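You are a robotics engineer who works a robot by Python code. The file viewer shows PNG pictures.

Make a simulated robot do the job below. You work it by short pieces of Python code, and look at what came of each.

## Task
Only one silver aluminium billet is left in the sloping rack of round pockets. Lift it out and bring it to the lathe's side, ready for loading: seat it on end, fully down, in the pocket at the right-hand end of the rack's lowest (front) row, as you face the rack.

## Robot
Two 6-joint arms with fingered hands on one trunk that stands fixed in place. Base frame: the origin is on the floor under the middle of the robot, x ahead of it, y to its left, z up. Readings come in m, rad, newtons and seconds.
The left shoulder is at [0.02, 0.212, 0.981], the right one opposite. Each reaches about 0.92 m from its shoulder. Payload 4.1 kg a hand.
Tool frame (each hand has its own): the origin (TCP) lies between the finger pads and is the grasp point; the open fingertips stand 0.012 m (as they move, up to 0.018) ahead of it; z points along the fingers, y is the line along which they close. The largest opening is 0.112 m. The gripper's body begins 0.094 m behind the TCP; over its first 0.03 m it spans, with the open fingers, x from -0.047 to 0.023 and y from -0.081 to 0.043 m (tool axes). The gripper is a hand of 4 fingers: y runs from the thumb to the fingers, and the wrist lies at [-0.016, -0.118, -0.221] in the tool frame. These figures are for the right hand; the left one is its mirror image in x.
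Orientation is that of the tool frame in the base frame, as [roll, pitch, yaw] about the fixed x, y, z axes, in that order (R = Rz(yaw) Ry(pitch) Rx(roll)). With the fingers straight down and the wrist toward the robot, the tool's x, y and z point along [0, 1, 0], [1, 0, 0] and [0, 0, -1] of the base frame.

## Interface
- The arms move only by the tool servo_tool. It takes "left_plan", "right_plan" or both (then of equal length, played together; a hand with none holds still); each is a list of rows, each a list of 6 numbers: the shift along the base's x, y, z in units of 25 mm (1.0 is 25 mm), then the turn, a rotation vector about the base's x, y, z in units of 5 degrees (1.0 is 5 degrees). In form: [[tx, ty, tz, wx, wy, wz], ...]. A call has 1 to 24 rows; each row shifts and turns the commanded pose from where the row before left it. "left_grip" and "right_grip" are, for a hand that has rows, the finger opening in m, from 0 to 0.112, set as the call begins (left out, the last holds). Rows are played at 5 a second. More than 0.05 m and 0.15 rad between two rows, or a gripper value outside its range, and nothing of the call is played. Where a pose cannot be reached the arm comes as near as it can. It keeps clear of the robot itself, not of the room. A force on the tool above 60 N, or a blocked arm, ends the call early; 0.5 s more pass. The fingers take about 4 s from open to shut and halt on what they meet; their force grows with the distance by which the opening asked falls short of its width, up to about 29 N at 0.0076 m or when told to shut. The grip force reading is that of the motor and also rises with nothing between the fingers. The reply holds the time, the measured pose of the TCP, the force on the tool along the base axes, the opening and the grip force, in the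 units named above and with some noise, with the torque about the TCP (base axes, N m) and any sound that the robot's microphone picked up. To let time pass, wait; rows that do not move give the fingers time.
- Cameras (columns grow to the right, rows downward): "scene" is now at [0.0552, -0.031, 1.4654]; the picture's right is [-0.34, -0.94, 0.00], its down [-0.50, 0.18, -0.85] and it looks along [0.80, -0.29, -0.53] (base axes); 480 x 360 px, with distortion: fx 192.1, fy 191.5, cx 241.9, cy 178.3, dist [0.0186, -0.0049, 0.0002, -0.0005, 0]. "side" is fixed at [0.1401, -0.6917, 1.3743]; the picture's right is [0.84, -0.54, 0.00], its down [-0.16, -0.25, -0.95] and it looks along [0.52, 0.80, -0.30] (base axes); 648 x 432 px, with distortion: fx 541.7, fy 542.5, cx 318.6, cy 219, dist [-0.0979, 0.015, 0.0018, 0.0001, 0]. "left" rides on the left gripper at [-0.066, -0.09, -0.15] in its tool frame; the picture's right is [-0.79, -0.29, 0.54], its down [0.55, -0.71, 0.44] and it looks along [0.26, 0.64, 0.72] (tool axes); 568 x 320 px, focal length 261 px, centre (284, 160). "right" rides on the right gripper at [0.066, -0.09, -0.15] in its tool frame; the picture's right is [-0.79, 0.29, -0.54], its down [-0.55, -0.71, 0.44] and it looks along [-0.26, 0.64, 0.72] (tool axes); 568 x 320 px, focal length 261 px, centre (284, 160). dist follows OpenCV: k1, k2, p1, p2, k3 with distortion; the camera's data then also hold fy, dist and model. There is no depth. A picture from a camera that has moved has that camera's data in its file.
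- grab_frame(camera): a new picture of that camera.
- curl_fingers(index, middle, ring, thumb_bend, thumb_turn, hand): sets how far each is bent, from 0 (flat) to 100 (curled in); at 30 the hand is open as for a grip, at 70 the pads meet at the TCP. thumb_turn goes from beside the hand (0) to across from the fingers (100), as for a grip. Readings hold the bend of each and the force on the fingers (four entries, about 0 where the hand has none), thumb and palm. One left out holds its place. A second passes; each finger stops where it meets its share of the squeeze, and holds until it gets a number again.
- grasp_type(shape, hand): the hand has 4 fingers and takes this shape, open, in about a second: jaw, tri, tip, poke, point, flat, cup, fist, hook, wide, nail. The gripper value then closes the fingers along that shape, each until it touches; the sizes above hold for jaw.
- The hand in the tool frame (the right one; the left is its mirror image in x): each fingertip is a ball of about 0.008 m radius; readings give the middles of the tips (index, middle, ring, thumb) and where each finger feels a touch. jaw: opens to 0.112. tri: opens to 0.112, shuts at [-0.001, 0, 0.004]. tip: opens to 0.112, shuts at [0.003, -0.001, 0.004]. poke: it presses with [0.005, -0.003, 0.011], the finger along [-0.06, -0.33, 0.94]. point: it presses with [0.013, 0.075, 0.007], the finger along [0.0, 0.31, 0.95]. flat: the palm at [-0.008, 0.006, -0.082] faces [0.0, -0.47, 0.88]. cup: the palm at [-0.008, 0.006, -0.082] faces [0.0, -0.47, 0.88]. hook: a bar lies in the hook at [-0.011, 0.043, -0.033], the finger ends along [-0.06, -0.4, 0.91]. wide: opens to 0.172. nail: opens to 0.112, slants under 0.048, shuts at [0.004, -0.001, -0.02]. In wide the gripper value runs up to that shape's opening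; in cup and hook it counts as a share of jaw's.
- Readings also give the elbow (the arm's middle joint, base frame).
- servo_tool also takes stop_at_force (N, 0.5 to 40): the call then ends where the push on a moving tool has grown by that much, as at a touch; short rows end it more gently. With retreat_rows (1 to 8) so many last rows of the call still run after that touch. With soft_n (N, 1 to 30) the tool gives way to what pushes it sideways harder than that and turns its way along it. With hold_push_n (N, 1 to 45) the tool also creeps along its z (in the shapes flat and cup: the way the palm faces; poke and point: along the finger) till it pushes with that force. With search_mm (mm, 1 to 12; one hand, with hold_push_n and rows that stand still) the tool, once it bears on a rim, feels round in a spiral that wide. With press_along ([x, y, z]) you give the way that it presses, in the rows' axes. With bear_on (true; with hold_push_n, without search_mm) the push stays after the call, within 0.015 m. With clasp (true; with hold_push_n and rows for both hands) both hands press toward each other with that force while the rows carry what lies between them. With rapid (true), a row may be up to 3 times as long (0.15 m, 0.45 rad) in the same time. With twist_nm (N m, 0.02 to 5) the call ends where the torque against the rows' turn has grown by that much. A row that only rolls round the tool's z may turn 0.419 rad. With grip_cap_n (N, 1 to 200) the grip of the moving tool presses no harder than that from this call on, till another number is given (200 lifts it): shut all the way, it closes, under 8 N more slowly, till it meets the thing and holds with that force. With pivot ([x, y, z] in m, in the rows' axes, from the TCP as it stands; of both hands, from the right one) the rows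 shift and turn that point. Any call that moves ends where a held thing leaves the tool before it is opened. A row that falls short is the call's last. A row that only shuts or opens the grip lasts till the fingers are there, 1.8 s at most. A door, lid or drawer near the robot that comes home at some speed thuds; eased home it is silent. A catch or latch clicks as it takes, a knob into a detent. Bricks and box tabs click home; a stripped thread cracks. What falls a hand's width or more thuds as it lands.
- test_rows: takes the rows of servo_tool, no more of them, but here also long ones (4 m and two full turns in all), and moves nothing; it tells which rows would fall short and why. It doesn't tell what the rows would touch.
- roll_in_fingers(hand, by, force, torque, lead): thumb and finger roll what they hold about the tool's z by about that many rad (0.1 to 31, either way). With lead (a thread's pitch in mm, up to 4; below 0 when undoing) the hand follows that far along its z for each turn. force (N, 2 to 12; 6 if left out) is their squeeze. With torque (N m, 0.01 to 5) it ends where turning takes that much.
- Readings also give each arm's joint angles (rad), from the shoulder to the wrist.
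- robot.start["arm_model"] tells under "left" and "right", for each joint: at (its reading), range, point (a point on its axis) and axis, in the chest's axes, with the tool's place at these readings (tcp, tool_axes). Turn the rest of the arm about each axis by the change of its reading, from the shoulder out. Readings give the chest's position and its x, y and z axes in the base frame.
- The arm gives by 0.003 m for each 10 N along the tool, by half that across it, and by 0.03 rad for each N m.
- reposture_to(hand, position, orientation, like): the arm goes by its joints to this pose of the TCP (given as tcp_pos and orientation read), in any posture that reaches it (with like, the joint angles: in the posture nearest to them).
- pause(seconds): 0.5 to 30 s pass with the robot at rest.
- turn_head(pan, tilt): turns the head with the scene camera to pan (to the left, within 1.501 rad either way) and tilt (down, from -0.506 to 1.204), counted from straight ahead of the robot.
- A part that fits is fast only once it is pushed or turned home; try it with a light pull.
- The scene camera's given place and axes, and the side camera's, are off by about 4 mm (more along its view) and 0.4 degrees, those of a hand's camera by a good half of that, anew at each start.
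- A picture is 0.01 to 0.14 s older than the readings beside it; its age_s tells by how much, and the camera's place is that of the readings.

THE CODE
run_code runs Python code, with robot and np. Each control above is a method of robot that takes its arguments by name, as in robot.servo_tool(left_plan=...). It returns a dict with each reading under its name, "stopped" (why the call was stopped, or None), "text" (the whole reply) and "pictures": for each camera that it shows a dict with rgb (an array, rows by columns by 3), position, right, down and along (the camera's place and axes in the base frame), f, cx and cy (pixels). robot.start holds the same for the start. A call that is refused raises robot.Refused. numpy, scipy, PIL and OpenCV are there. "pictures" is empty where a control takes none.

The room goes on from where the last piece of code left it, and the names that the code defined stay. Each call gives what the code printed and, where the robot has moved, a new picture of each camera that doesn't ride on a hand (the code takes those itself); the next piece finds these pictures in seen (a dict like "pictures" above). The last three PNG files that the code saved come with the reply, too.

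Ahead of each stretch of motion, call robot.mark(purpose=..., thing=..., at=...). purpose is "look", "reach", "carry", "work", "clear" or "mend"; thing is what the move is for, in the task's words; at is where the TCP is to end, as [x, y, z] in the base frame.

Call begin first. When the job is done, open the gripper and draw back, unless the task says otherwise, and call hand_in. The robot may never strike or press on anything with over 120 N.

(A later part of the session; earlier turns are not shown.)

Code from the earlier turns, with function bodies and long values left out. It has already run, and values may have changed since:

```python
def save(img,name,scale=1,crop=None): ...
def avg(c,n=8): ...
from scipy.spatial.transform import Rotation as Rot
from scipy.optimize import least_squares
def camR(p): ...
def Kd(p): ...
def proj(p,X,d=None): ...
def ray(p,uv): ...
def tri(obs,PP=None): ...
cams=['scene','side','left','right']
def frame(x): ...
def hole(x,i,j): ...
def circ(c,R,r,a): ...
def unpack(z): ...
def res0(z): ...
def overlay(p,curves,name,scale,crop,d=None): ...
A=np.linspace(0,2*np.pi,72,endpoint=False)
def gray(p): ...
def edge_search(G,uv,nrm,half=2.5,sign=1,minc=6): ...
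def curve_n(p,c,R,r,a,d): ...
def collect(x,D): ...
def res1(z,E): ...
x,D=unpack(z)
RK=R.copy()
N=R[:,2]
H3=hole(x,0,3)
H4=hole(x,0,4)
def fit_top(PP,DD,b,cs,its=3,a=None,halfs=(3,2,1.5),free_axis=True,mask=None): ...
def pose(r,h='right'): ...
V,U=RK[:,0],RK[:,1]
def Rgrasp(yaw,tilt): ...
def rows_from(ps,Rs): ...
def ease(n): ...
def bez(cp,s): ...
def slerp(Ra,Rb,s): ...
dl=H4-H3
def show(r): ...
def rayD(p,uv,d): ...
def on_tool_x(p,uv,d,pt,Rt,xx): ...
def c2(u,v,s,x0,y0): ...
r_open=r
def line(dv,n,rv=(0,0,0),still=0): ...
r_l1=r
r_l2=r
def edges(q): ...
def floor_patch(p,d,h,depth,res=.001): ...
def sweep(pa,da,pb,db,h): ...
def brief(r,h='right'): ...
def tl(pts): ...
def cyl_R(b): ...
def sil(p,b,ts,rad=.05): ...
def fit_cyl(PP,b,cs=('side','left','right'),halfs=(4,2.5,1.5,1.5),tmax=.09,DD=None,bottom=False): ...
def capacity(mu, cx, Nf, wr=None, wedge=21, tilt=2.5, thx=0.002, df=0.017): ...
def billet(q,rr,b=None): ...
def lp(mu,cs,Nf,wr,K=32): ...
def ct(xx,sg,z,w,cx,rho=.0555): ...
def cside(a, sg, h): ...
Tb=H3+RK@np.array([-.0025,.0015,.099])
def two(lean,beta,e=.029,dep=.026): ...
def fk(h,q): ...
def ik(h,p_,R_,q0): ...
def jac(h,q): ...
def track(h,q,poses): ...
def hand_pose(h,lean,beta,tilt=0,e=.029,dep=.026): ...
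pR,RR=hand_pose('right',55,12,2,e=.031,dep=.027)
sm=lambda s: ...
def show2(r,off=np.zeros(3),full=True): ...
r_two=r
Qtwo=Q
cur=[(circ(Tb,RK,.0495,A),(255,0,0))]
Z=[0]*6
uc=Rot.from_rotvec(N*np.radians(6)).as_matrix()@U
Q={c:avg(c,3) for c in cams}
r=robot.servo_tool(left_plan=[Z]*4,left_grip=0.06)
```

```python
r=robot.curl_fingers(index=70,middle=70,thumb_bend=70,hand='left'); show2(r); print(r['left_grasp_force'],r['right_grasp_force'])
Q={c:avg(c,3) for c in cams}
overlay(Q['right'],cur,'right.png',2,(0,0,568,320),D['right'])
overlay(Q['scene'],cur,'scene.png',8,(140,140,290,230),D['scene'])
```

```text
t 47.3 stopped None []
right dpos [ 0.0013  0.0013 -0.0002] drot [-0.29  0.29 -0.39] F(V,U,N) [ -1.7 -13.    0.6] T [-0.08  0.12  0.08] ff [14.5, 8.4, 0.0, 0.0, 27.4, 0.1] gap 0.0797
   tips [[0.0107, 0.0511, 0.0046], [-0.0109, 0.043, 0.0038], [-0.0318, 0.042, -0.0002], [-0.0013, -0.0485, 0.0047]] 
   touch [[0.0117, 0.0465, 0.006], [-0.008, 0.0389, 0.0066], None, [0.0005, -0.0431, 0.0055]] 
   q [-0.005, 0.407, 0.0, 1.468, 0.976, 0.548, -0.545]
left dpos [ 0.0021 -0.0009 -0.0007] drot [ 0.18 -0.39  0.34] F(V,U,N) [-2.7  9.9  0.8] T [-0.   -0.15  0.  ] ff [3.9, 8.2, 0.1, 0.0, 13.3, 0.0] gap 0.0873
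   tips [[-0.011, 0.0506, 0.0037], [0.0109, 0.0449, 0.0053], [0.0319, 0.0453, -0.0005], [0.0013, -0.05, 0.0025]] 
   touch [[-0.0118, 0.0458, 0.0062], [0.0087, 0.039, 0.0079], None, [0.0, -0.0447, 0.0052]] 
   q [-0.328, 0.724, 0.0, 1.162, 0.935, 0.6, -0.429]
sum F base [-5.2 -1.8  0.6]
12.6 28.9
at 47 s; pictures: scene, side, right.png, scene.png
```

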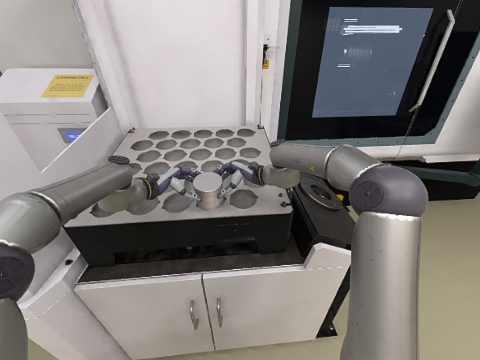

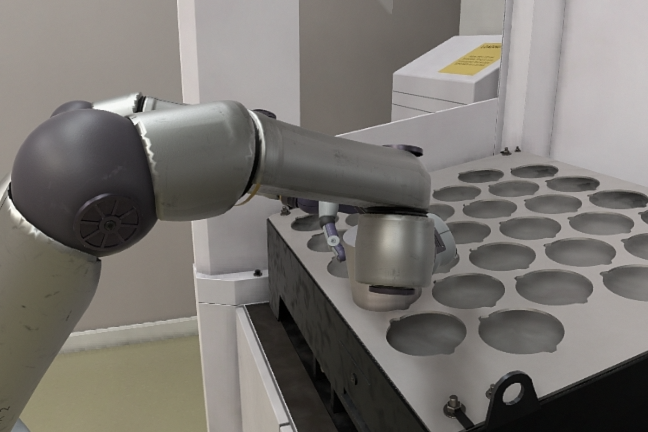

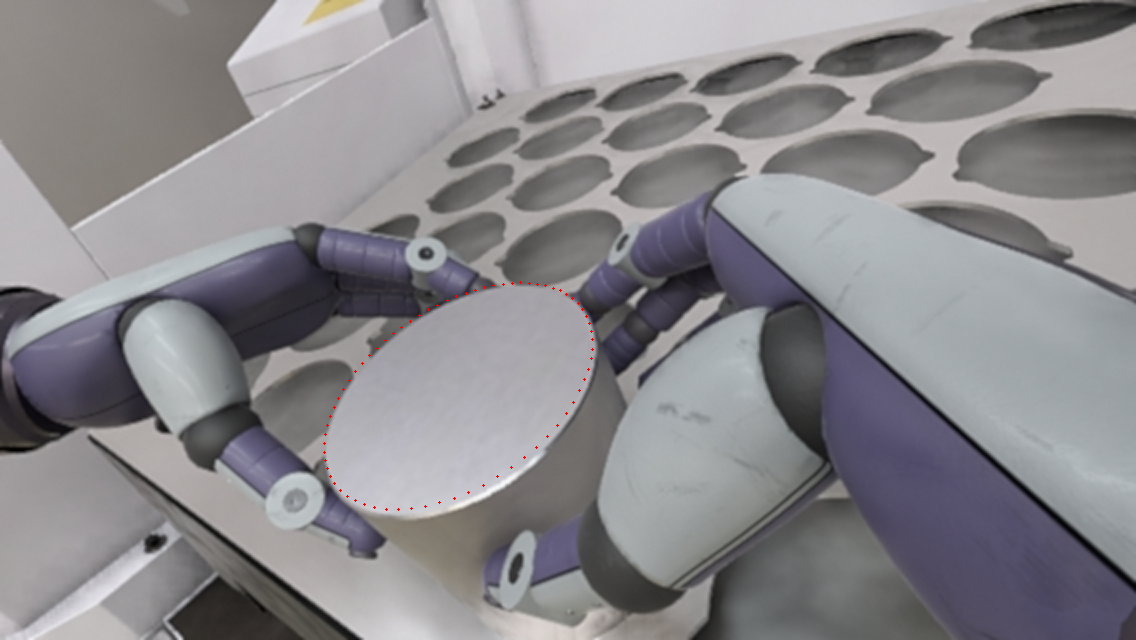

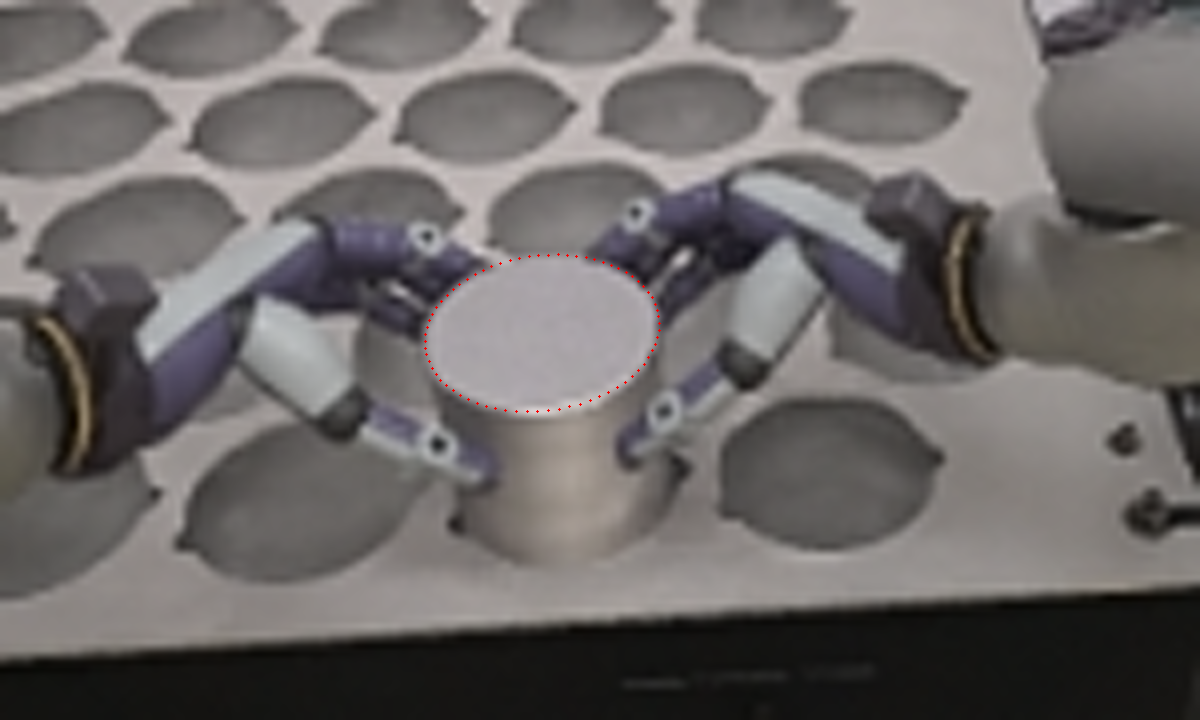

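```python
r=robot.pause(seconds=0.8); show2(r); print(r['left_grasp_force'],r['right_grasp_force'],r['left_bend'])
```

```text
t 48.1 stopped None []
right dpos [ 0.0013  0.0013 -0.0002] drot [-0.3   0.17 -0.41] F(V,U,N) [ -0.7 -12.9   0.8] T [-0.1   0.15  0.1 ] ff [14.4, 8.6, 0.0, 0.0, 27.2, 0.0] gap 0.0797
   tips [[0.0107, 0.0511, 0.0046], [-0.0109, 0.043, 0.0038], [-0.0318, 0.042, -0.0002], [-0.0013, -0.0485, 0.0047]] 
   touch [[0.0122, 0.0464, 0.0059], [-0.0087, 0.0384, 0.0068], None, [0.0009, -0.0425, 0.0055]] 
   q [-0.005, 0.407, 0.0, 1.468, 0.977, 0.55, -0.548]
left dpos [ 0.0021 -0.0009 -0.0007] drot [ 0.18 -0.39  0.34] F(V,U,N) [-1.5 10.2 -0.2] T [ 0.09 -0.08  0.  ] ff [3.9, 8.2, 0.0, 0.0, 13.3, 0.0] gap 0.0873
   tips [[-0.011, 0.0506, 0.0037], [0.0109, 0.0449, 0.0053], [0.0319, 0.0453, -0.0005], [0.0013, -0.05, 0.0025]] 
   touch [[-0.0114, 0.0464, 0.0067], [0.0087, 0.0398, 0.0076], None, [0.0, -0.0447, 0.0049]] 
   q [-0.328, 0.723, 0.0, 1.162, 0.935, 0.6, -0.429]
sum F base [-2.9 -2.   0.2]
13.0 28.8 [38.0, 44.0, 43.0, 41.0, 99.0]
at 48 s; pictures: scene, side
```

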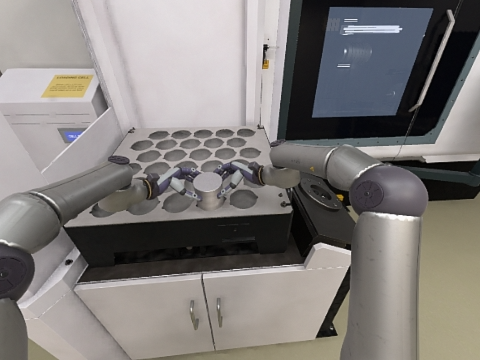

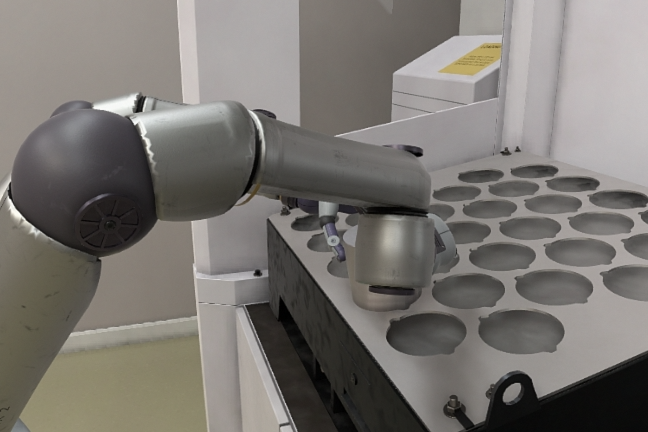

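```python
r=robot.servo_tool(left_plan=[Z]*6,left_grip=0.0,grip_cap_n=200); show2(r); print(r['left_grasp_force'],r['right_grasp_force'],r['left_shape'])
```

```text
t 49.8 stopped None []
right dpos [ 0.0012  0.0013 -0.0004] drot [-0.36  0.14 -0.46] F(V,U,N) [ -1.2 -13.3  -0.2] T [-0.07  0.01  0.09] ff [14.6, 8.8, 0.1, 0.0, 27.9, 0.1] gap 0.0773
   tips [[0.0107, 0.0511, 0.0046], [-0.0109, 0.043, 0.0038], [-0.0318, 0.042, -0.0002], [0.0, -0.0487, 0.0033]] 
   touch [[0.0116, 0.0461, 0.0058], [-0.0091, 0.0391, 0.0065], None, [0.0015, -0.0425, 0.0042]] 
   q [-0.003, 0.408, 0.0, 1.47, 0.981, 0.548, -0.553]
left dpos [ 0.0004 -0.0004  0.0002] drot [0.17 0.   0.29] F(V,U,N) [-3.3 10.2  1.3] T [ 0.02  0.1  -0.  ] ff [13.1, 9.5, 0.1, 0.0, 25.4, 0.1] gap 0.0803
   tips [[-0.011, 0.0506, 0.0037], [0.0109, 0.0449, 0.0053], [0.032, 0.0425, -0.0001], [0.0024, -0.0477, 0.0033]] 
   touch [[-0.0121, 0.047, 0.0063], [0.0089, 0.0412, 0.0076], None, [-0.0003, -0.0437, 0.0057]] 
   q [-0.33, 0.723, 0.0, 1.161, 0.927, 0.606, -0.415]
sum F base [-5.3 -1.7  0.3]
28.6 28.8 jaw
at 50 s; pictures: scene, side
```

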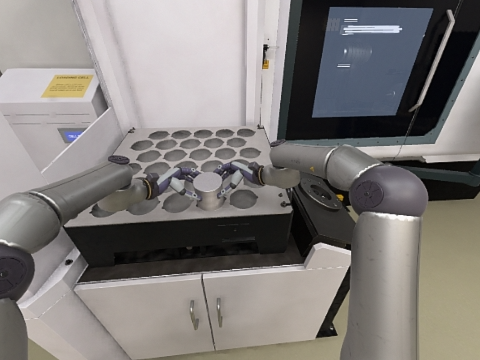

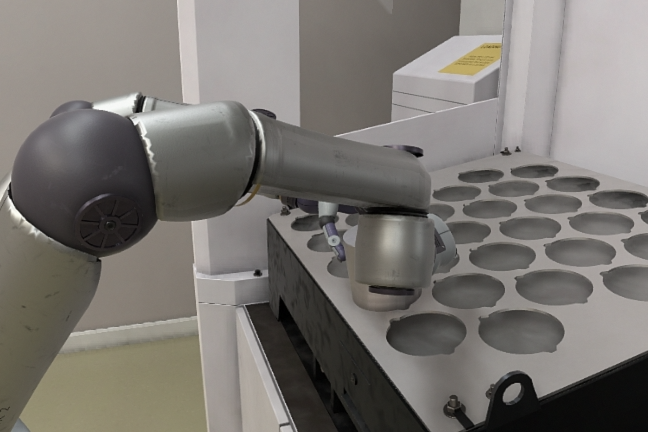

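```python
r_g4=r; Qg4={c:avg(c,4) for c in cams}
k6=[0,1,3,4,5,6]
def defl(h,r0,dv,r1,rv=np.zeros(3)):
    q0=np.array(r0[h+'_joint angles']); p_,R_,_,_=fk(h,q0); qc=track(h,q0,[(p_+dv,Rot.from_rotvec(rv).as_matrix()@R_)])[0,:7]
    q1=np.array(r1[h+'_joint angles']); w=np.r_[r1[h+'_ft_force'],r1[h+'_ft_torque']]; tau=jac(h,q1).T@w
    print(h,'dq',(q1-qc)[k6],'tau',np.round(tau,2)); return (q1-qc)[k6],tau
dat=[defl('right',r_open,N*.02,r_l1),defl('right',r_open,N*.02,r_l2),defl('right',r_two,uc*.006,r_g4),defl('left',r_two,-uc*.006,r_g4)]
dq=np.array([d[0] for d in dat]);ta=np.array([d[1] for d in dat]); cj=(dq*ta).sum(0)/(ta*ta).sum(0); print('compliance',cj)
for h in ('right','left'):
    J=jac(h,r[h+'_joint angles']); Cm=J@np.diag(cj)@J.T; B=np.kron(np.eye(2),RK); print(h,'\n',(B.T@Cm@B)[:,:3]*1000)
```

```text
right dq [ 0.0094  0.0149  0.0114 -0.0075 -0.0065  0.0138] tau [ 5.69 12.89  9.1   2.37  1.58 -0.18]
right dq [ 0.0084  0.0149  0.0074 -0.0025 -0.0035  0.0088] tau [ 4.74 11.66  8.22  2.14  1.35 -0.16]
right dq [ 0.0093 -0.0054 -0.0002 -0.0171  0.0079  0.0089] tau [ 6.54 -2.63 -0.41 -1.63 -1.13 -0.31]
left dq [ 0.0055 -0.0044 -0.0015 -0.0113  0.0054  0.0092] tau [ 5.8  -2.84 -0.66 -1.13 -0.72 -0.09]
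compliance [ 0.0014  0.0012  0.0011  0.0013 -0.0045 -0.0463]
right 
 [[-0.0298 -0.0893  0.1438]
 [-0.0893  0.3857 -0.0308]
 [ 0.1438 -0.0308  0.5353]
 [ 0.1827 -0.2918 -0.474 ]
 [-0.3273 -0.6106 -2.4079]
 [ 0.6185  0.6288  0.4278]]
left 
 [[-0.0855  0.0261  0.1167]
 [ 0.0261  0.5579  0.0303]
 [ 0.1167  0.0303  0.6753]
 [ 0.0323 -0.3965  0.8931]
 [-0.3519  0.5222 -2.3617]
 [-0.7843  0.6299 -0.5545]]
at 50 s; pictures: none, as the robot has not moved
```

```python
cj=np.array([.0013,.0012,.0011,.002,.002,.002])
def comp(h,rr_,dF):
    J=jac(h,rr_[h+'_joint angles']); return -(J@np.diag(cj)@J.T)@np.r_[RK@np.array(dF),0,0,0]
cR=comp('right',r,[-1,-7,-12.3]); cL=comp('left',r,[.6,10,-13]); print(RK.T@cR[:3],np.degrees(RK.T@cR[3:]),RK.T@cL[:3],np.degrees(RK.T@cL[3:]))
d1=RK@np.array([.002,-.001,.010])
robot.mark(purpose='carry',thing='silver aluminium billet',at=[float(v) for v in pR+dl])
r=robot.servo_tool(right_plan=line(d1+cR[:3],7,rv=cR[3:]*.8),left_plan=line(d1+cL[:3],7,rv=cL[3:]*.8)); show2(r); print(r['left_grasp_force'],r['right_grasp_force'])
Q={c:avg(c,3) for c in cams}
bg=fit_cyl(Qg4,np.r_[Tb,0,0],cs=('scene','left','right')); print('gripped',RK.T@(bg[:3]-H3),np.degrees(bg[3:]))
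bb=fit_cyl(Q,np.r_[bg[:3]+d1,bg[3:]],cs=('scene','left','right')); print('now',RK.T@(bb[:3]-H3),np.degrees(bb[3:]))
def cyl_curves(b): return [(circ(b[:3],cyl_R(b),.0495,A),(255,0,0)),(circ(b[:3]-.119*cyl_R(b)[:,2],cyl_R(b),.05,A),(0,255,0))]
overlay(Q['right'],cyl_curves(bb),'right.png',2,(0,0,568,320),D['right'])
overlay(Q['left'],cyl_curves(bb),'left.png',2,(0,0,568,320),D['left'])
overlay(Q['scene'],cyl_curves(bb),'scene.png',8,(140,140,290,230),D['scene'])
```

```text
[-0.0001  0.0034  0.0079] [ 0.5472 -0.5263  0.1549] [-0.0005 -0.0069  0.0096] [-0.4862 -0.6543 -0.4801]
t 51.5 stopped None []
right dpos [0.0029 0.0013 0.0109] drot [-0.3   0.34 -1.03] F(V,U,N) [ -5.4 -20.9 -13. ] T [-0.19  0.35 -0.33] ff [14.8, 8.5, 0.0, 0.0, 26.9, 0.1] gap 0.0761
   tips [[0.0102, 0.0479, 0.0043], [-0.011, 0.042, 0.0046], [-0.0318, 0.042, -0.0002], [-0.0084, -0.0494, 0.003]] 
   touch [[0.0107, 0.0448, 0.0064], [-0.0084, 0.038, 0.0064], None, [-0.0067, -0.0442, 0.0059]] 
   q [-0.021, 0.391, 0.0, 1.461, 0.935, 0.541, -0.485]
left dpos [ 0.0022 -0.0048  0.0118] drot [0.52 0.44 0.86] F(V,U,N) [ -6.7  21.  -13. ] T [0.16 0.44 0.43] ff [13.8, 11.9, 0.0, 0.0, 26.4, 0.0] gap 0.077
   tips [[-0.0112, 0.0491, 0.0045], [0.0111, 0.0427, 0.0039], [0.032, 0.0425, -0.0001], [0.0084, -0.048, 0.0033]] 
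   touch [[-0.0123, 0.0455, 0.0069], [0.009, 0.0392, 0.0065], None, [0.0059, -0.0435, 0.0047]] 
   q [-0.354, 0.707, 0.0, 1.159, 0.873, 0.59, -0.344]
sum F base [ -7.    2.  -27.7]
28.7 28.6
gripped [-0.0007  0.0022  0.0985] [-0.5476 -0.5117]
now [-0.0011 -0.0012  0.1065] [ 0.8528 -3.0657]
at 52 s; pictures: scene, side, right.png, left.png, scene.png
```

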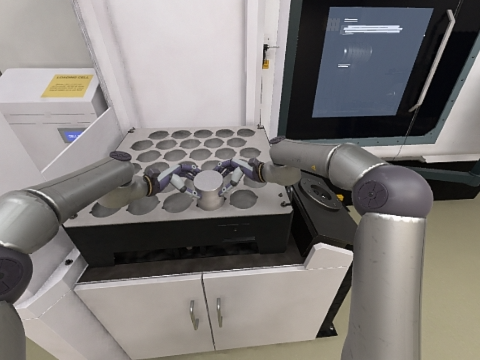

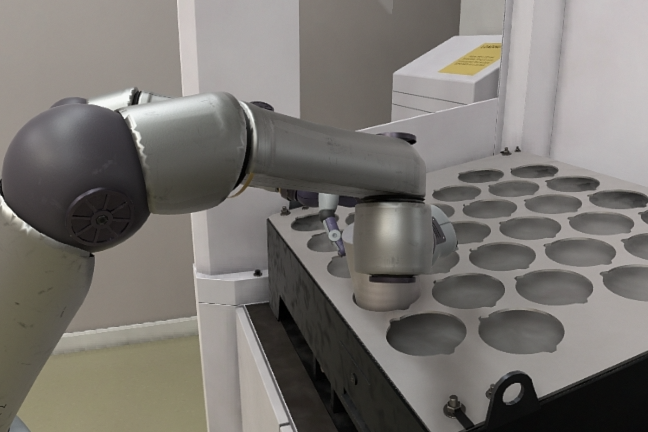

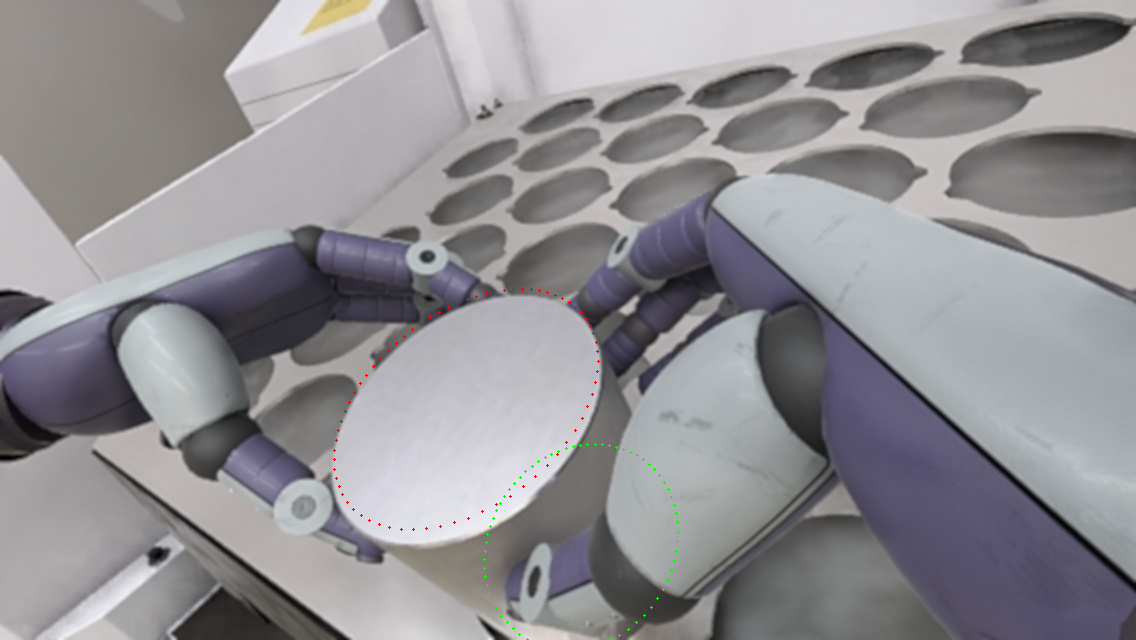

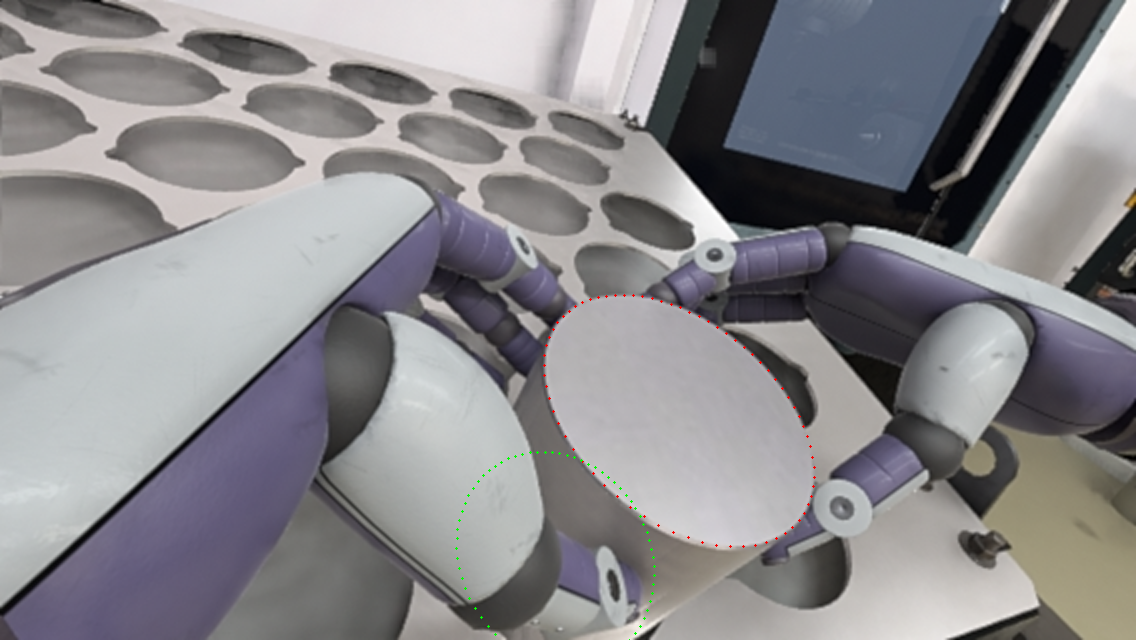

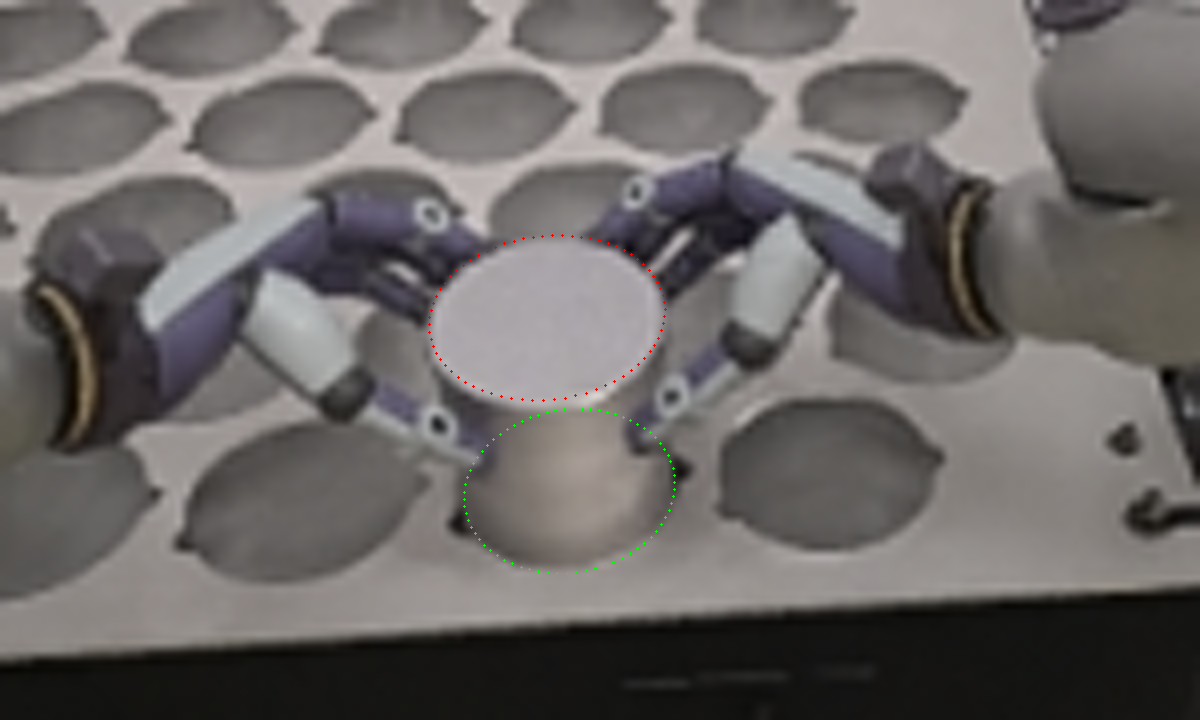

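```python
def cam_refine(p,c,d0,its=(4,2.5,1.5)):
    d=d0.copy(); G=gray(p)
    for hf in its:
        E=[]
        for i in range(6):
            for j in range(5):
                a=np.linspace(0,2*np.pi,48,endpoint=False); a=a[np.abs(np.sin(a-np.radians(-70)))>np.sin(np.radians(16))]
                h=hole(x,i,j)
                if (h-p['position'])@p['along']<.12: continue
                vd=RK.T@(h-p['position']); far=(np.cos(a)*vd[0]+np.sin(a)*vd[1])>-x[9]
                X=circ(h,RK,x[9],a)-np.outer(far*.004,N); uv=proj(p,X,d); n_=curve_n(p,h,RK,x[9],a,d)[1]
                es=edge_search(G,uv,n_,half=hf); ok=[k for k,e in enumerate(es) if e is not None]
                if len(ok)>8: E.append((X[ok],np.array([es[k] for k in ok]),n_[ok],np.where(far[ok],.4,1.)))
        X,e,n_,w=[np.concatenate(t) for t in zip(*E)]
        d=least_squares(lambda d: np.r_[((proj(p,X,d)-e)*n_).sum(1)*w/.5,(d-d0)/np.r_[[.002]*3,[.006]*3]],d,loss='cauchy',x_scale='jac').x
    return d
def meas(q,b,cs=('scene','left','right'),halfs=(5,3,2,1.5,1.5)):
    DD=dict(D)
    for c in ('left','right'): DD[c]=cam_refine(q[c],c,D[c])
    b=fit_cyl(q,b,cs=cs,DD=DD,halfs=halfs); return b,DD
def rep(nme,b,H=H3): print(nme,'top',RK.T@(b[:3]-H),'tilt',np.degrees(b[3:]),'foot',RK.T@(b[:3]-.119*cyl_R(b)[:,2]-H))
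for nme,q in (('open',Qtwo),('gripped',Qg4)):
    bg,DDg=meas(q,np.r_[Tb,0,0]); rep(nme,bg); print(DDg['left'],DDg['right'])
bb,DD=meas(Q,np.r_[bb[:3]-.002*V,0,-.06]); rep('now',bb); print(DD['left'],DD['right'])
overlay(Q['right'],cyl_curves(bb),'right.png',3,(100,100,400,320),DD['right'])
overlay(Q['side'],cyl_curves(bb)+[(circ(H3,RK,x[9],A),(0,0,255))]+[(s,(255,255,0)) for s in sil(Q['side'],bb,np.linspace(0,.119,30))],'side.png',9,(315,195,445,325),D['side'])
```

```text
open top [-0.0034  0.0004  0.0995] tilt [-0.2208 -0.5474] foot [-0.0022 -0.0001 -0.0195]
[0.0014 0.0015 0.0039 0.     0.001  0.0018] [-0.0009 -0.0011  0.0006  0.0009  0.0047 -0.0008]
gripped top [-0.0031  0.0011  0.0995] tilt [-0.3137 -0.464 ] foot [-0.0021  0.0005 -0.0195]
[ 0.0016  0.0009  0.0023  0.0023 -0.0022  0.0019] [-0.001  -0.0001  0.0014  0.0003  0.0028 -0.0017]
now top [-0.0042 -0.0022  0.1075] tilt [ 1.0624 -2.9834] foot [ 0.002  -0.     -0.0113]
[ 0.0022  0.0015  0.002   0.002  -0.0005  0.0026] [-0.0013 -0.001   0.0015 -0.0006  0.002  -0.0016]
at 52 s; pictures: right.png, side.png
```

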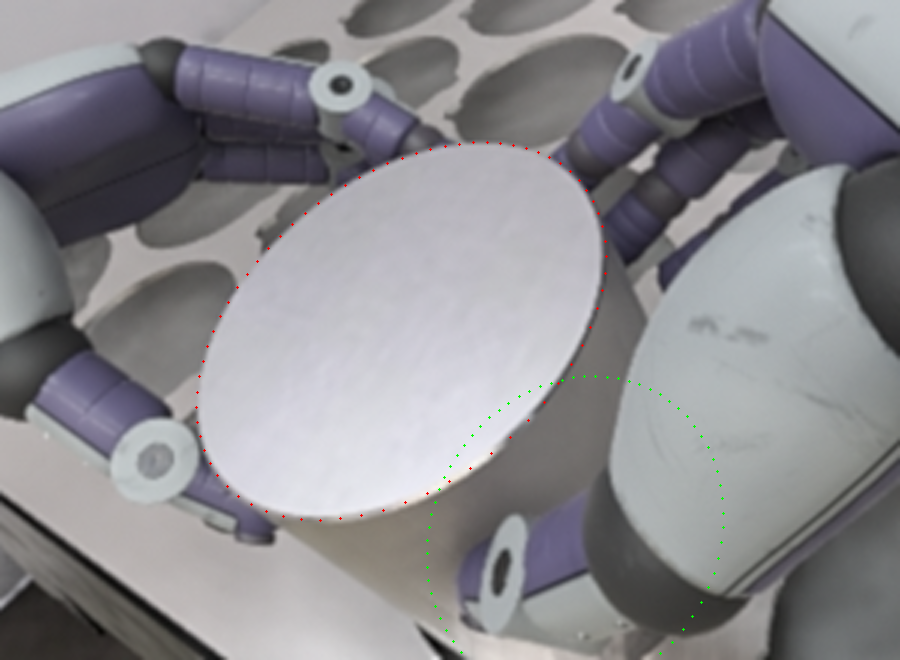

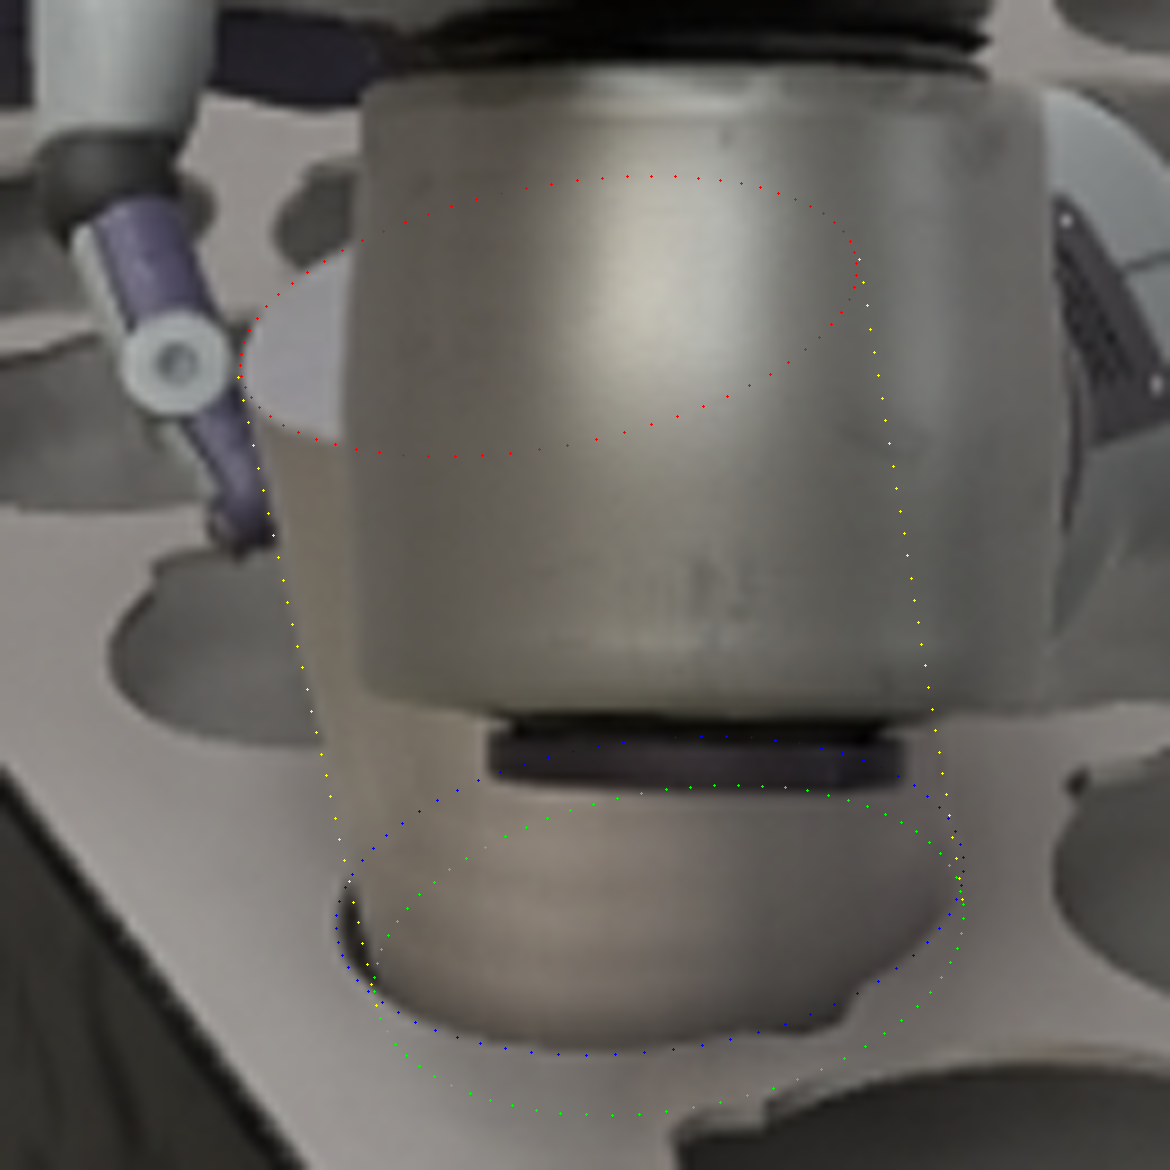

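```python
r_l4=r; Ql4=Q; b_l4=bb
print(r['right_bend'],r['left_bend'])
def split(rr_,h):
    p_,R_=pose(rr_,h); F=R_.T@np.array(rr_[h+'_ft_force']); T=R_.T@np.array(rr_[h+'_ft_torque'])
    t=rr_[h+'_touch']; ff=rr_[h+'_finger forces']; pt=np.array(t[3]); w=[(ff[i],np.array(t[i])) for i in range(3) if t[i] is not None]
    pf=sum(a*b for a,b in w)/sum(a for a,b in w); d=pt-pf; Tm=T-np.cross(pf,F); fp=np.cross(Tm,d)/(d@d); ft=fp+d/np.linalg.norm(d)*ff[4]
    print('  ',h,'thumb load tool',np.round(ft,1),'rack',np.round(RK.T@R_@ft,1),'bend',rr_[h+'_bend'])
split(r,'right');split(r,'left')
r=robot.curl_fingers(ring=70,thumb_turn=92,hand='right'); show2(r); split(r,'right');split(r,'left')
```

```text
[41.0, 46.0, 45.0, 45.0, 100.0] [40.0, 45.0, 45.0, 45.0, 100.0]
   right thumb load tool [ -7.6 -26.2  -3.1] rack [-24.3 -11.7  -5.1] bend [41.0, 46.0, 45.0, 45.0, 100.0]
   left thumb load tool [  6.6 -25.8  -3.8] rack [-25.8   6.6  -3.8] bend [40.0, 45.0, 45.0, 45.0, 100.0]
t 52.4 stopped None []
right dpos [0.004  0.0004 0.0117] drot [-0.42 -0.96 -0.4 ] F(V,U,N) [ -1.  -20.6 -13.8] T [-0.21 -0.45  0.05] ff [12.6, 5.5, 7.2, 0.1, 29.2, 0.0] gap 0.0829
   tips [[0.0097, 0.0473, 0.0048], [-0.011, 0.04, 0.0041], [-0.0313, 0.0278, 0.0039], [-0.0025, -0.0494, 0.0032]] 
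   touch [[0.0109, 0.0421, 0.0072], [-0.0086, 0.036, 0.0051], [-0.0284, 0.0272, 0.0078], [-0.0011, -0.045, 0.006]] 
   q [-0.016, 0.394, 0.0, 1.454, 0.955, 0.55, -0.524]
left dpos [ 0.0032 -0.002   0.0128] drot [0.46 0.62 0.58] F(V,U,N) [ -3.8  22.9 -11.2] T [0.22 0.63 0.05] ff [14.2, 10.9, 0.0, 0.1, 28.8, 0.0] gap 0.0768
   tips [[-0.0112, 0.0491, 0.0045], [0.0114, 0.0428, 0.0049], [0.032, 0.0425, -0.0001], [0.0084, -0.0478, 0.0023]] 
   touch [[-0.013, 0.0442, 0.007], [0.0089, 0.0389, 0.0076], None, [0.0078, -0.0431, 0.0045]] 
   q [-0.353, 0.709, 0.0, 1.145, 0.859, 0.604, -0.33]
sum F base [  0.3   2.3 -25.5]
   right thumb load tool [-13.7 -29.8  -1.3] rack [-26.8 -14.7 -11.8] bend [41.0, 47.0, 55.0, 44.0, 100.0]
   left thumb load tool [  8.2 -27.6 -10.4] rack [-27.7  13.   -1.3] bend [40.0, 45.0, 45.0, 45.0, 100.0]
at 52 s; pictures: scene, side
```

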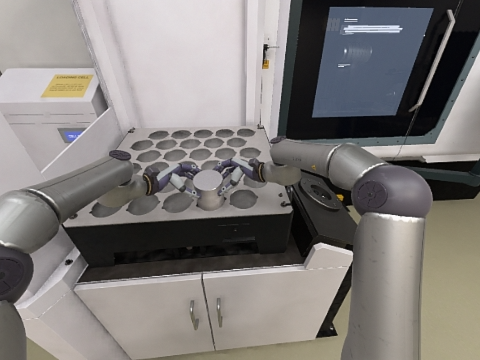

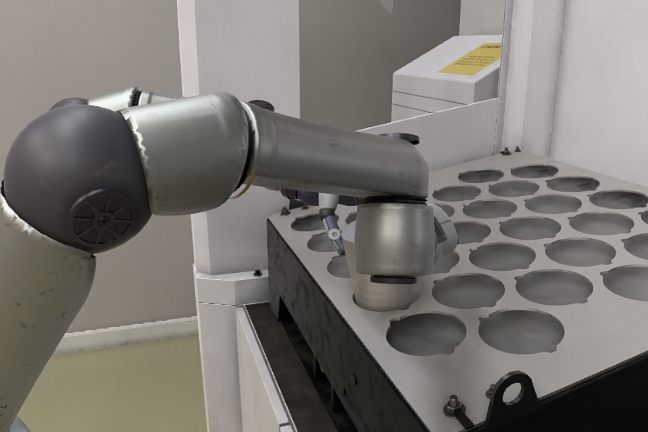

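```python
Q={c:avg(c,2) for c in cams}; Qa=Q
r=robot.curl_fingers(ring=70,thumb_turn=93,hand='left'); show2(r); split(r,'right');split(r,'left')
Q={c:avg(c,3) for c in cams}
ba,_=meas(Qa,bb); rep('before',ba)
bb,DD=meas(Q,ba); rep('now',bb)
def side_view(q,b,crop=(315,195,465,365),s=7):
    overlay(q['side'],cyl_curves(b)+[(circ(H,RK,x[9],A),(0,0,255)) for H in (H3,H4)]+[(s_,(255,255,0)) for s_ in sil(q['side'],b,np.linspace(0,.119,30))],'side.png',s,crop,D['side'])
overlay(Q['right'],cyl_curves(bb),'right.png',3,(100,100,400,320),DD['right']); side_view(Q,bb)
```

```text
t 53.6 stopped None []
right dpos [ 0.0034 -0.0014  0.012 ] drot [-0.54 -1.    0.63] F(V,U,N) [  1.4 -25.  -14.6] T [-0.21 -0.27  0.72] ff [13.0, 3.9, 4.9, 0.0, 31.9, 0.1] gap 0.0829
   tips [[0.0101, 0.0457, 0.0054], [-0.0105, 0.0378, 0.004], [-0.0315, 0.0252, 0.0039], [0.0023, -0.0521, 0.0028]] 
   touch [[0.0122, 0.0415, 0.0075], [-0.0091, 0.0337, 0.0053], [-0.027, 0.0238, 0.0088], [0.0029, -0.0478, 0.0058]] 
   q [-0.01, 0.4, 0.0, 1.436, 0.937, 0.576, -0.52]
left dpos [ 0.0041 -0.0012  0.013 ] drot [ 0.91 -0.32 -0.78] F(V,U,N) [ -2.6  26.2 -11. ] T [ 0.33 -0.1  -0.65] ff [10.9, 5.9, 6.5, 0.0, 33.8, 0.1] gap 0.0838
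   tips [[-0.0103, 0.0482, 0.0048], [0.011, 0.0408, 0.0046], [0.0311, 0.027, 0.0044], [0.0036, -0.0488, 0.0027]] 
   touch [[-0.0127, 0.0442, 0.0065], [0.0094, 0.036, 0.0065], [0.0279, 0.026, 0.0085], [0.0007, -0.044, 0.0047]] 
   q [-0.346, 0.716, 0.0, 1.129, 0.862, 0.627, -0.358]
sum F base [  3.5   0.2 -25.4]
   right thumb load tool [-17.1 -32.4 -10.7] rack [-27.1 -25.3  -9.2] bend [42.0, 48.0, 57.0, 43.0, 98.0]
   left thumb load tool [ 15.4 -34.1 -13.3] rack [-33.6  20.3  -6. ] bend [40.0, 46.0, 55.0, 45.0, 100.0]
before top [-0.0039 -0.0003  0.1093] tilt [-0.1903 -2.8396] foot [ 0.002  -0.0007 -0.0096]
now top [-0.0044 -0.      0.1103] tilt [-0.9183 -1.8139] foot [-0.0006 -0.0019 -0.0086]
at 54 s; pictures: scene, side, right.png, side.png
```

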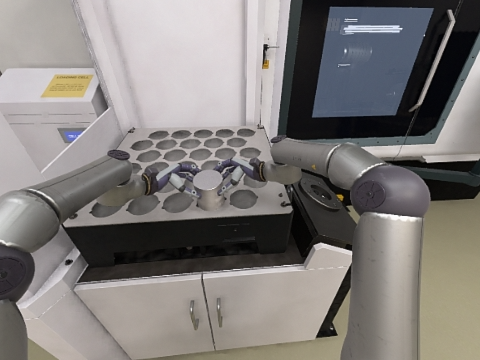

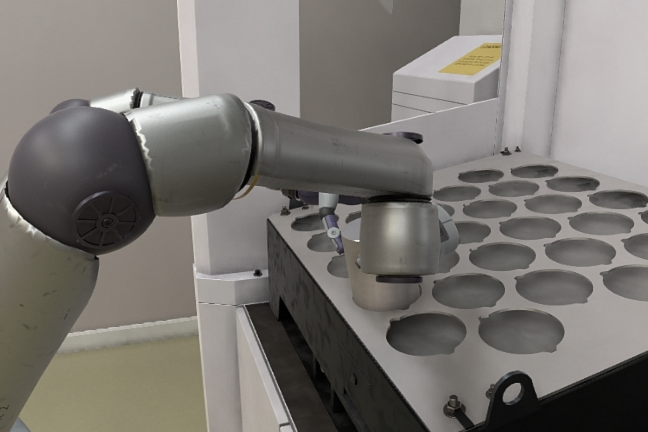

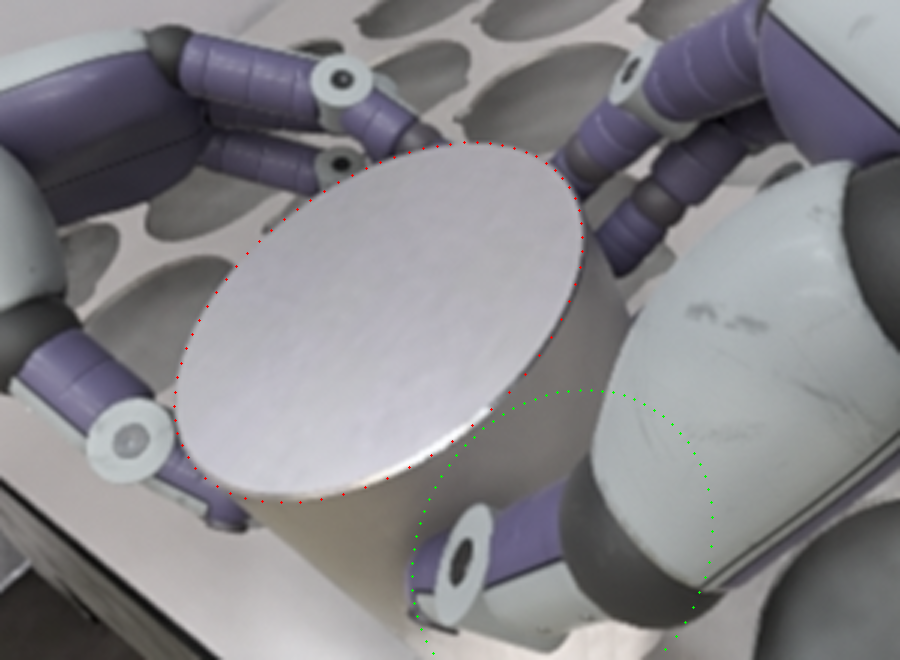

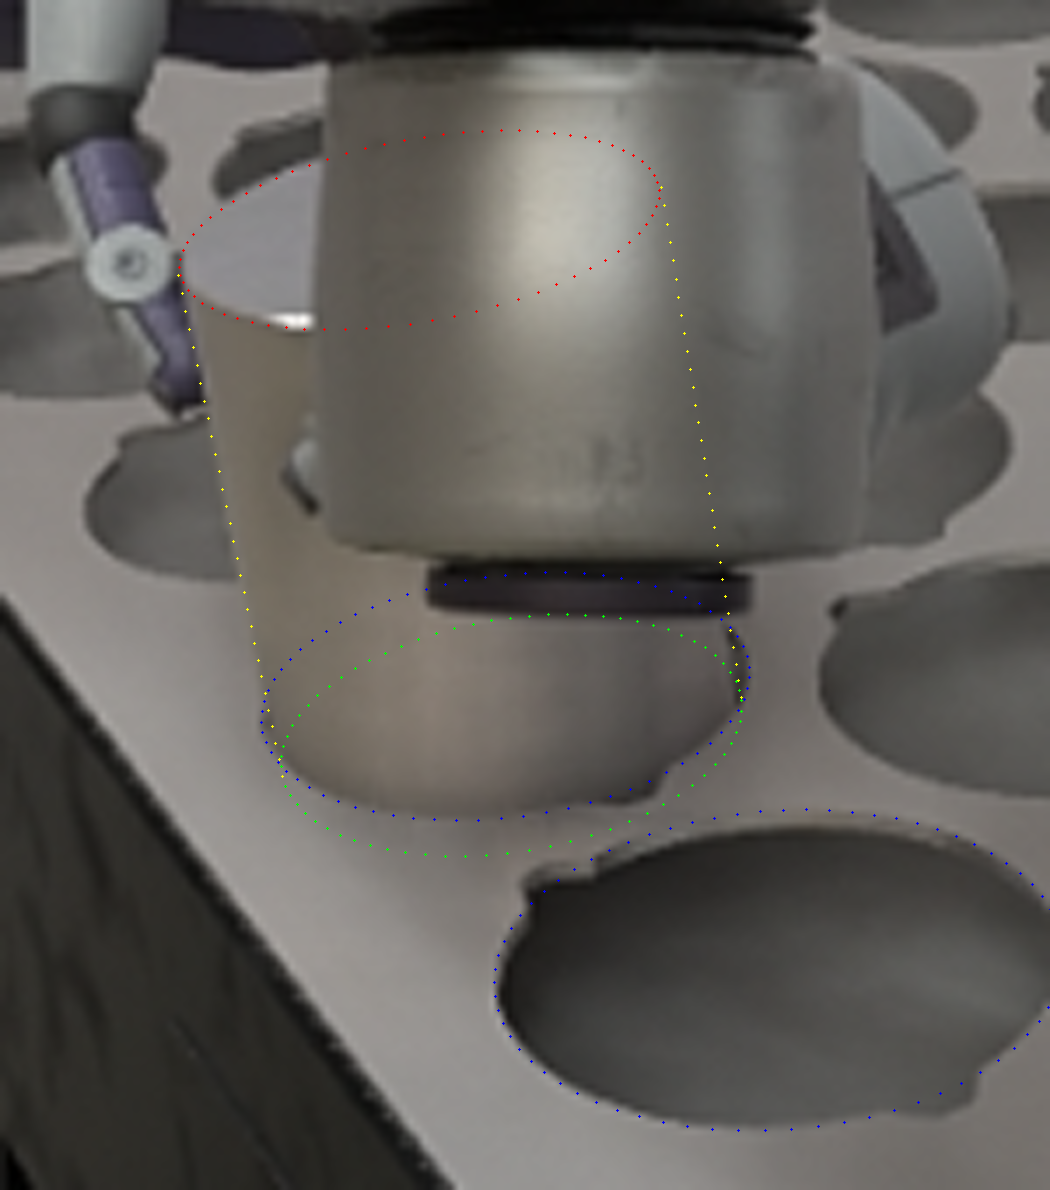

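```python
def both(rr_,foot,cs,ws,extra=None):
    out={}
    for h in ('right','left'):
        p_,R_=pose(rr_,h); ps=[];Rs=[]
        for i,(c,w) in enumerate(zip(cs,ws)):
            W=Rot.from_rotvec(w).as_matrix(); E=Rot.from_rotvec(extra[h][i]).as_matrix() if extra else np.eye(3)
            ps.append(foot+c+W@(p_-foot)); Rs.append(E@W@R_)
        out[h+'_plan']=rows_from(ps,Rs)
    return out
foot=bb[:3]-.119*cyl_R(bb)[:,2]; n=22
cs=[RK@np.array([.003,.0017,0])*sm(i/5)+N*(.025*sm(i/9)-.009*sm((i-14)/8))+dl*sm((i-6)/16) for i in range(n+1)]
ws=[RK@np.radians([.6,1.2,0])*sm(i/8) for i in range(n+1)]
ex={'right':[N*np.radians(1.)*sm(i/3) for i in range(n+1)],'left':[-N*np.radians(1.)*sm(i/3) for i in range(n+1)]}
pl=both(r,foot,cs,ws,ex)
t=robot.test_rows(**pl)['text']; print(t.split('\n')[0]); assert t.startswith('every row')
robot.mark(purpose='carry',thing='silver aluminium billet',at=[float(v) for v in pR+dl])
r=robot.servo_tool(**pl); show2(r,dl); split(r,'right');split(r,'left')
Q={c:avg(c,3) for c in cams}
bb,DD=meas(Q,np.r_[H4+RK@np.array([0,0,.126]),0,-.008]); rep('now',bb,H4)
overlay(Q['right'],cyl_curves(bb),'right.png',3,(100,100,400,320),DD['right']); side_view(Q,bb,(350,205,500,375))
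overlay(Q['scene'],cyl_curves(bb),'scene.png',8,(170,135,320,225),D['scene'])
```

```text
every row is in reach
t 58.4 stopped None []
right dpos [ 0.0076 -0.0034  0.0278] drot [0.06 0.42 2.39] F(V,U,N) [  2.9 -32.1 -12.5] T [-0.09 -0.1   1.01] ff [15.0, 3.4, 3.5, 0.0, 34.4, 0.0] gap 0.0832
   tips [[0.0101, 0.0457, 0.0054], [-0.0109, 0.0362, 0.0028], [-0.0295, 0.0214, 0.0029], [0.009, -0.0517, 0.0031]] 
   touch [[0.0115, 0.0414, 0.0069], [-0.0079, 0.032, 0.0061], [-0.0256, 0.0223, 0.0098], [0.0103, -0.0473, 0.006]] 
   q [0.241, 0.361, 0.0, 1.286, 0.887, 0.925, -0.504]
left dpos [0.0067 0.0007 0.0306] drot [ 1.14  0.57 -3.14] F(V,U,N) [ -6.8  31.1 -12. ] T [ 0.2  -0.   -1.16] ff [11.9, 4.6, 3.5, 0.1, 37.3, 0.0] gap 0.0831
   tips [[-0.0103, 0.0482, 0.0048], [0.0115, 0.0379, 0.0037], [0.0299, 0.0221, 0.0024], [-0.0043, -0.0504, 0.0033]] 
   touch [[-0.0123, 0.0443, 0.0067], [0.0081, 0.0342, 0.0064], [0.0258, 0.0217, 0.0096], [-0.0061, -0.0462, 0.0056]] 
   q [-0.565, 0.803, 0.0, 1.049, 0.684, 0.517, -0.089]
sum F base [  0.2  -1.1 -24.8]
   right thumb load tool [-16.6 -35.8 -17.7] rack [-28.6 -32.1  -4.5] bend [42.0, 50.0, 60.0, 44.0, 94.0]
   left thumb load tool [ 18.1 -38.1 -19.2] rack [-36.5  28.2  -4.2] bend [41.0, 49.0, 59.0, 46.0, 96.0]
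now top [ 0.0012 -0.0005  0.1303] tilt [-1.5122  4.3646] foot [-0.0078 -0.0036  0.0117]
at 58 s; pictures: scene, side, right.png, side.png, scene.png
```

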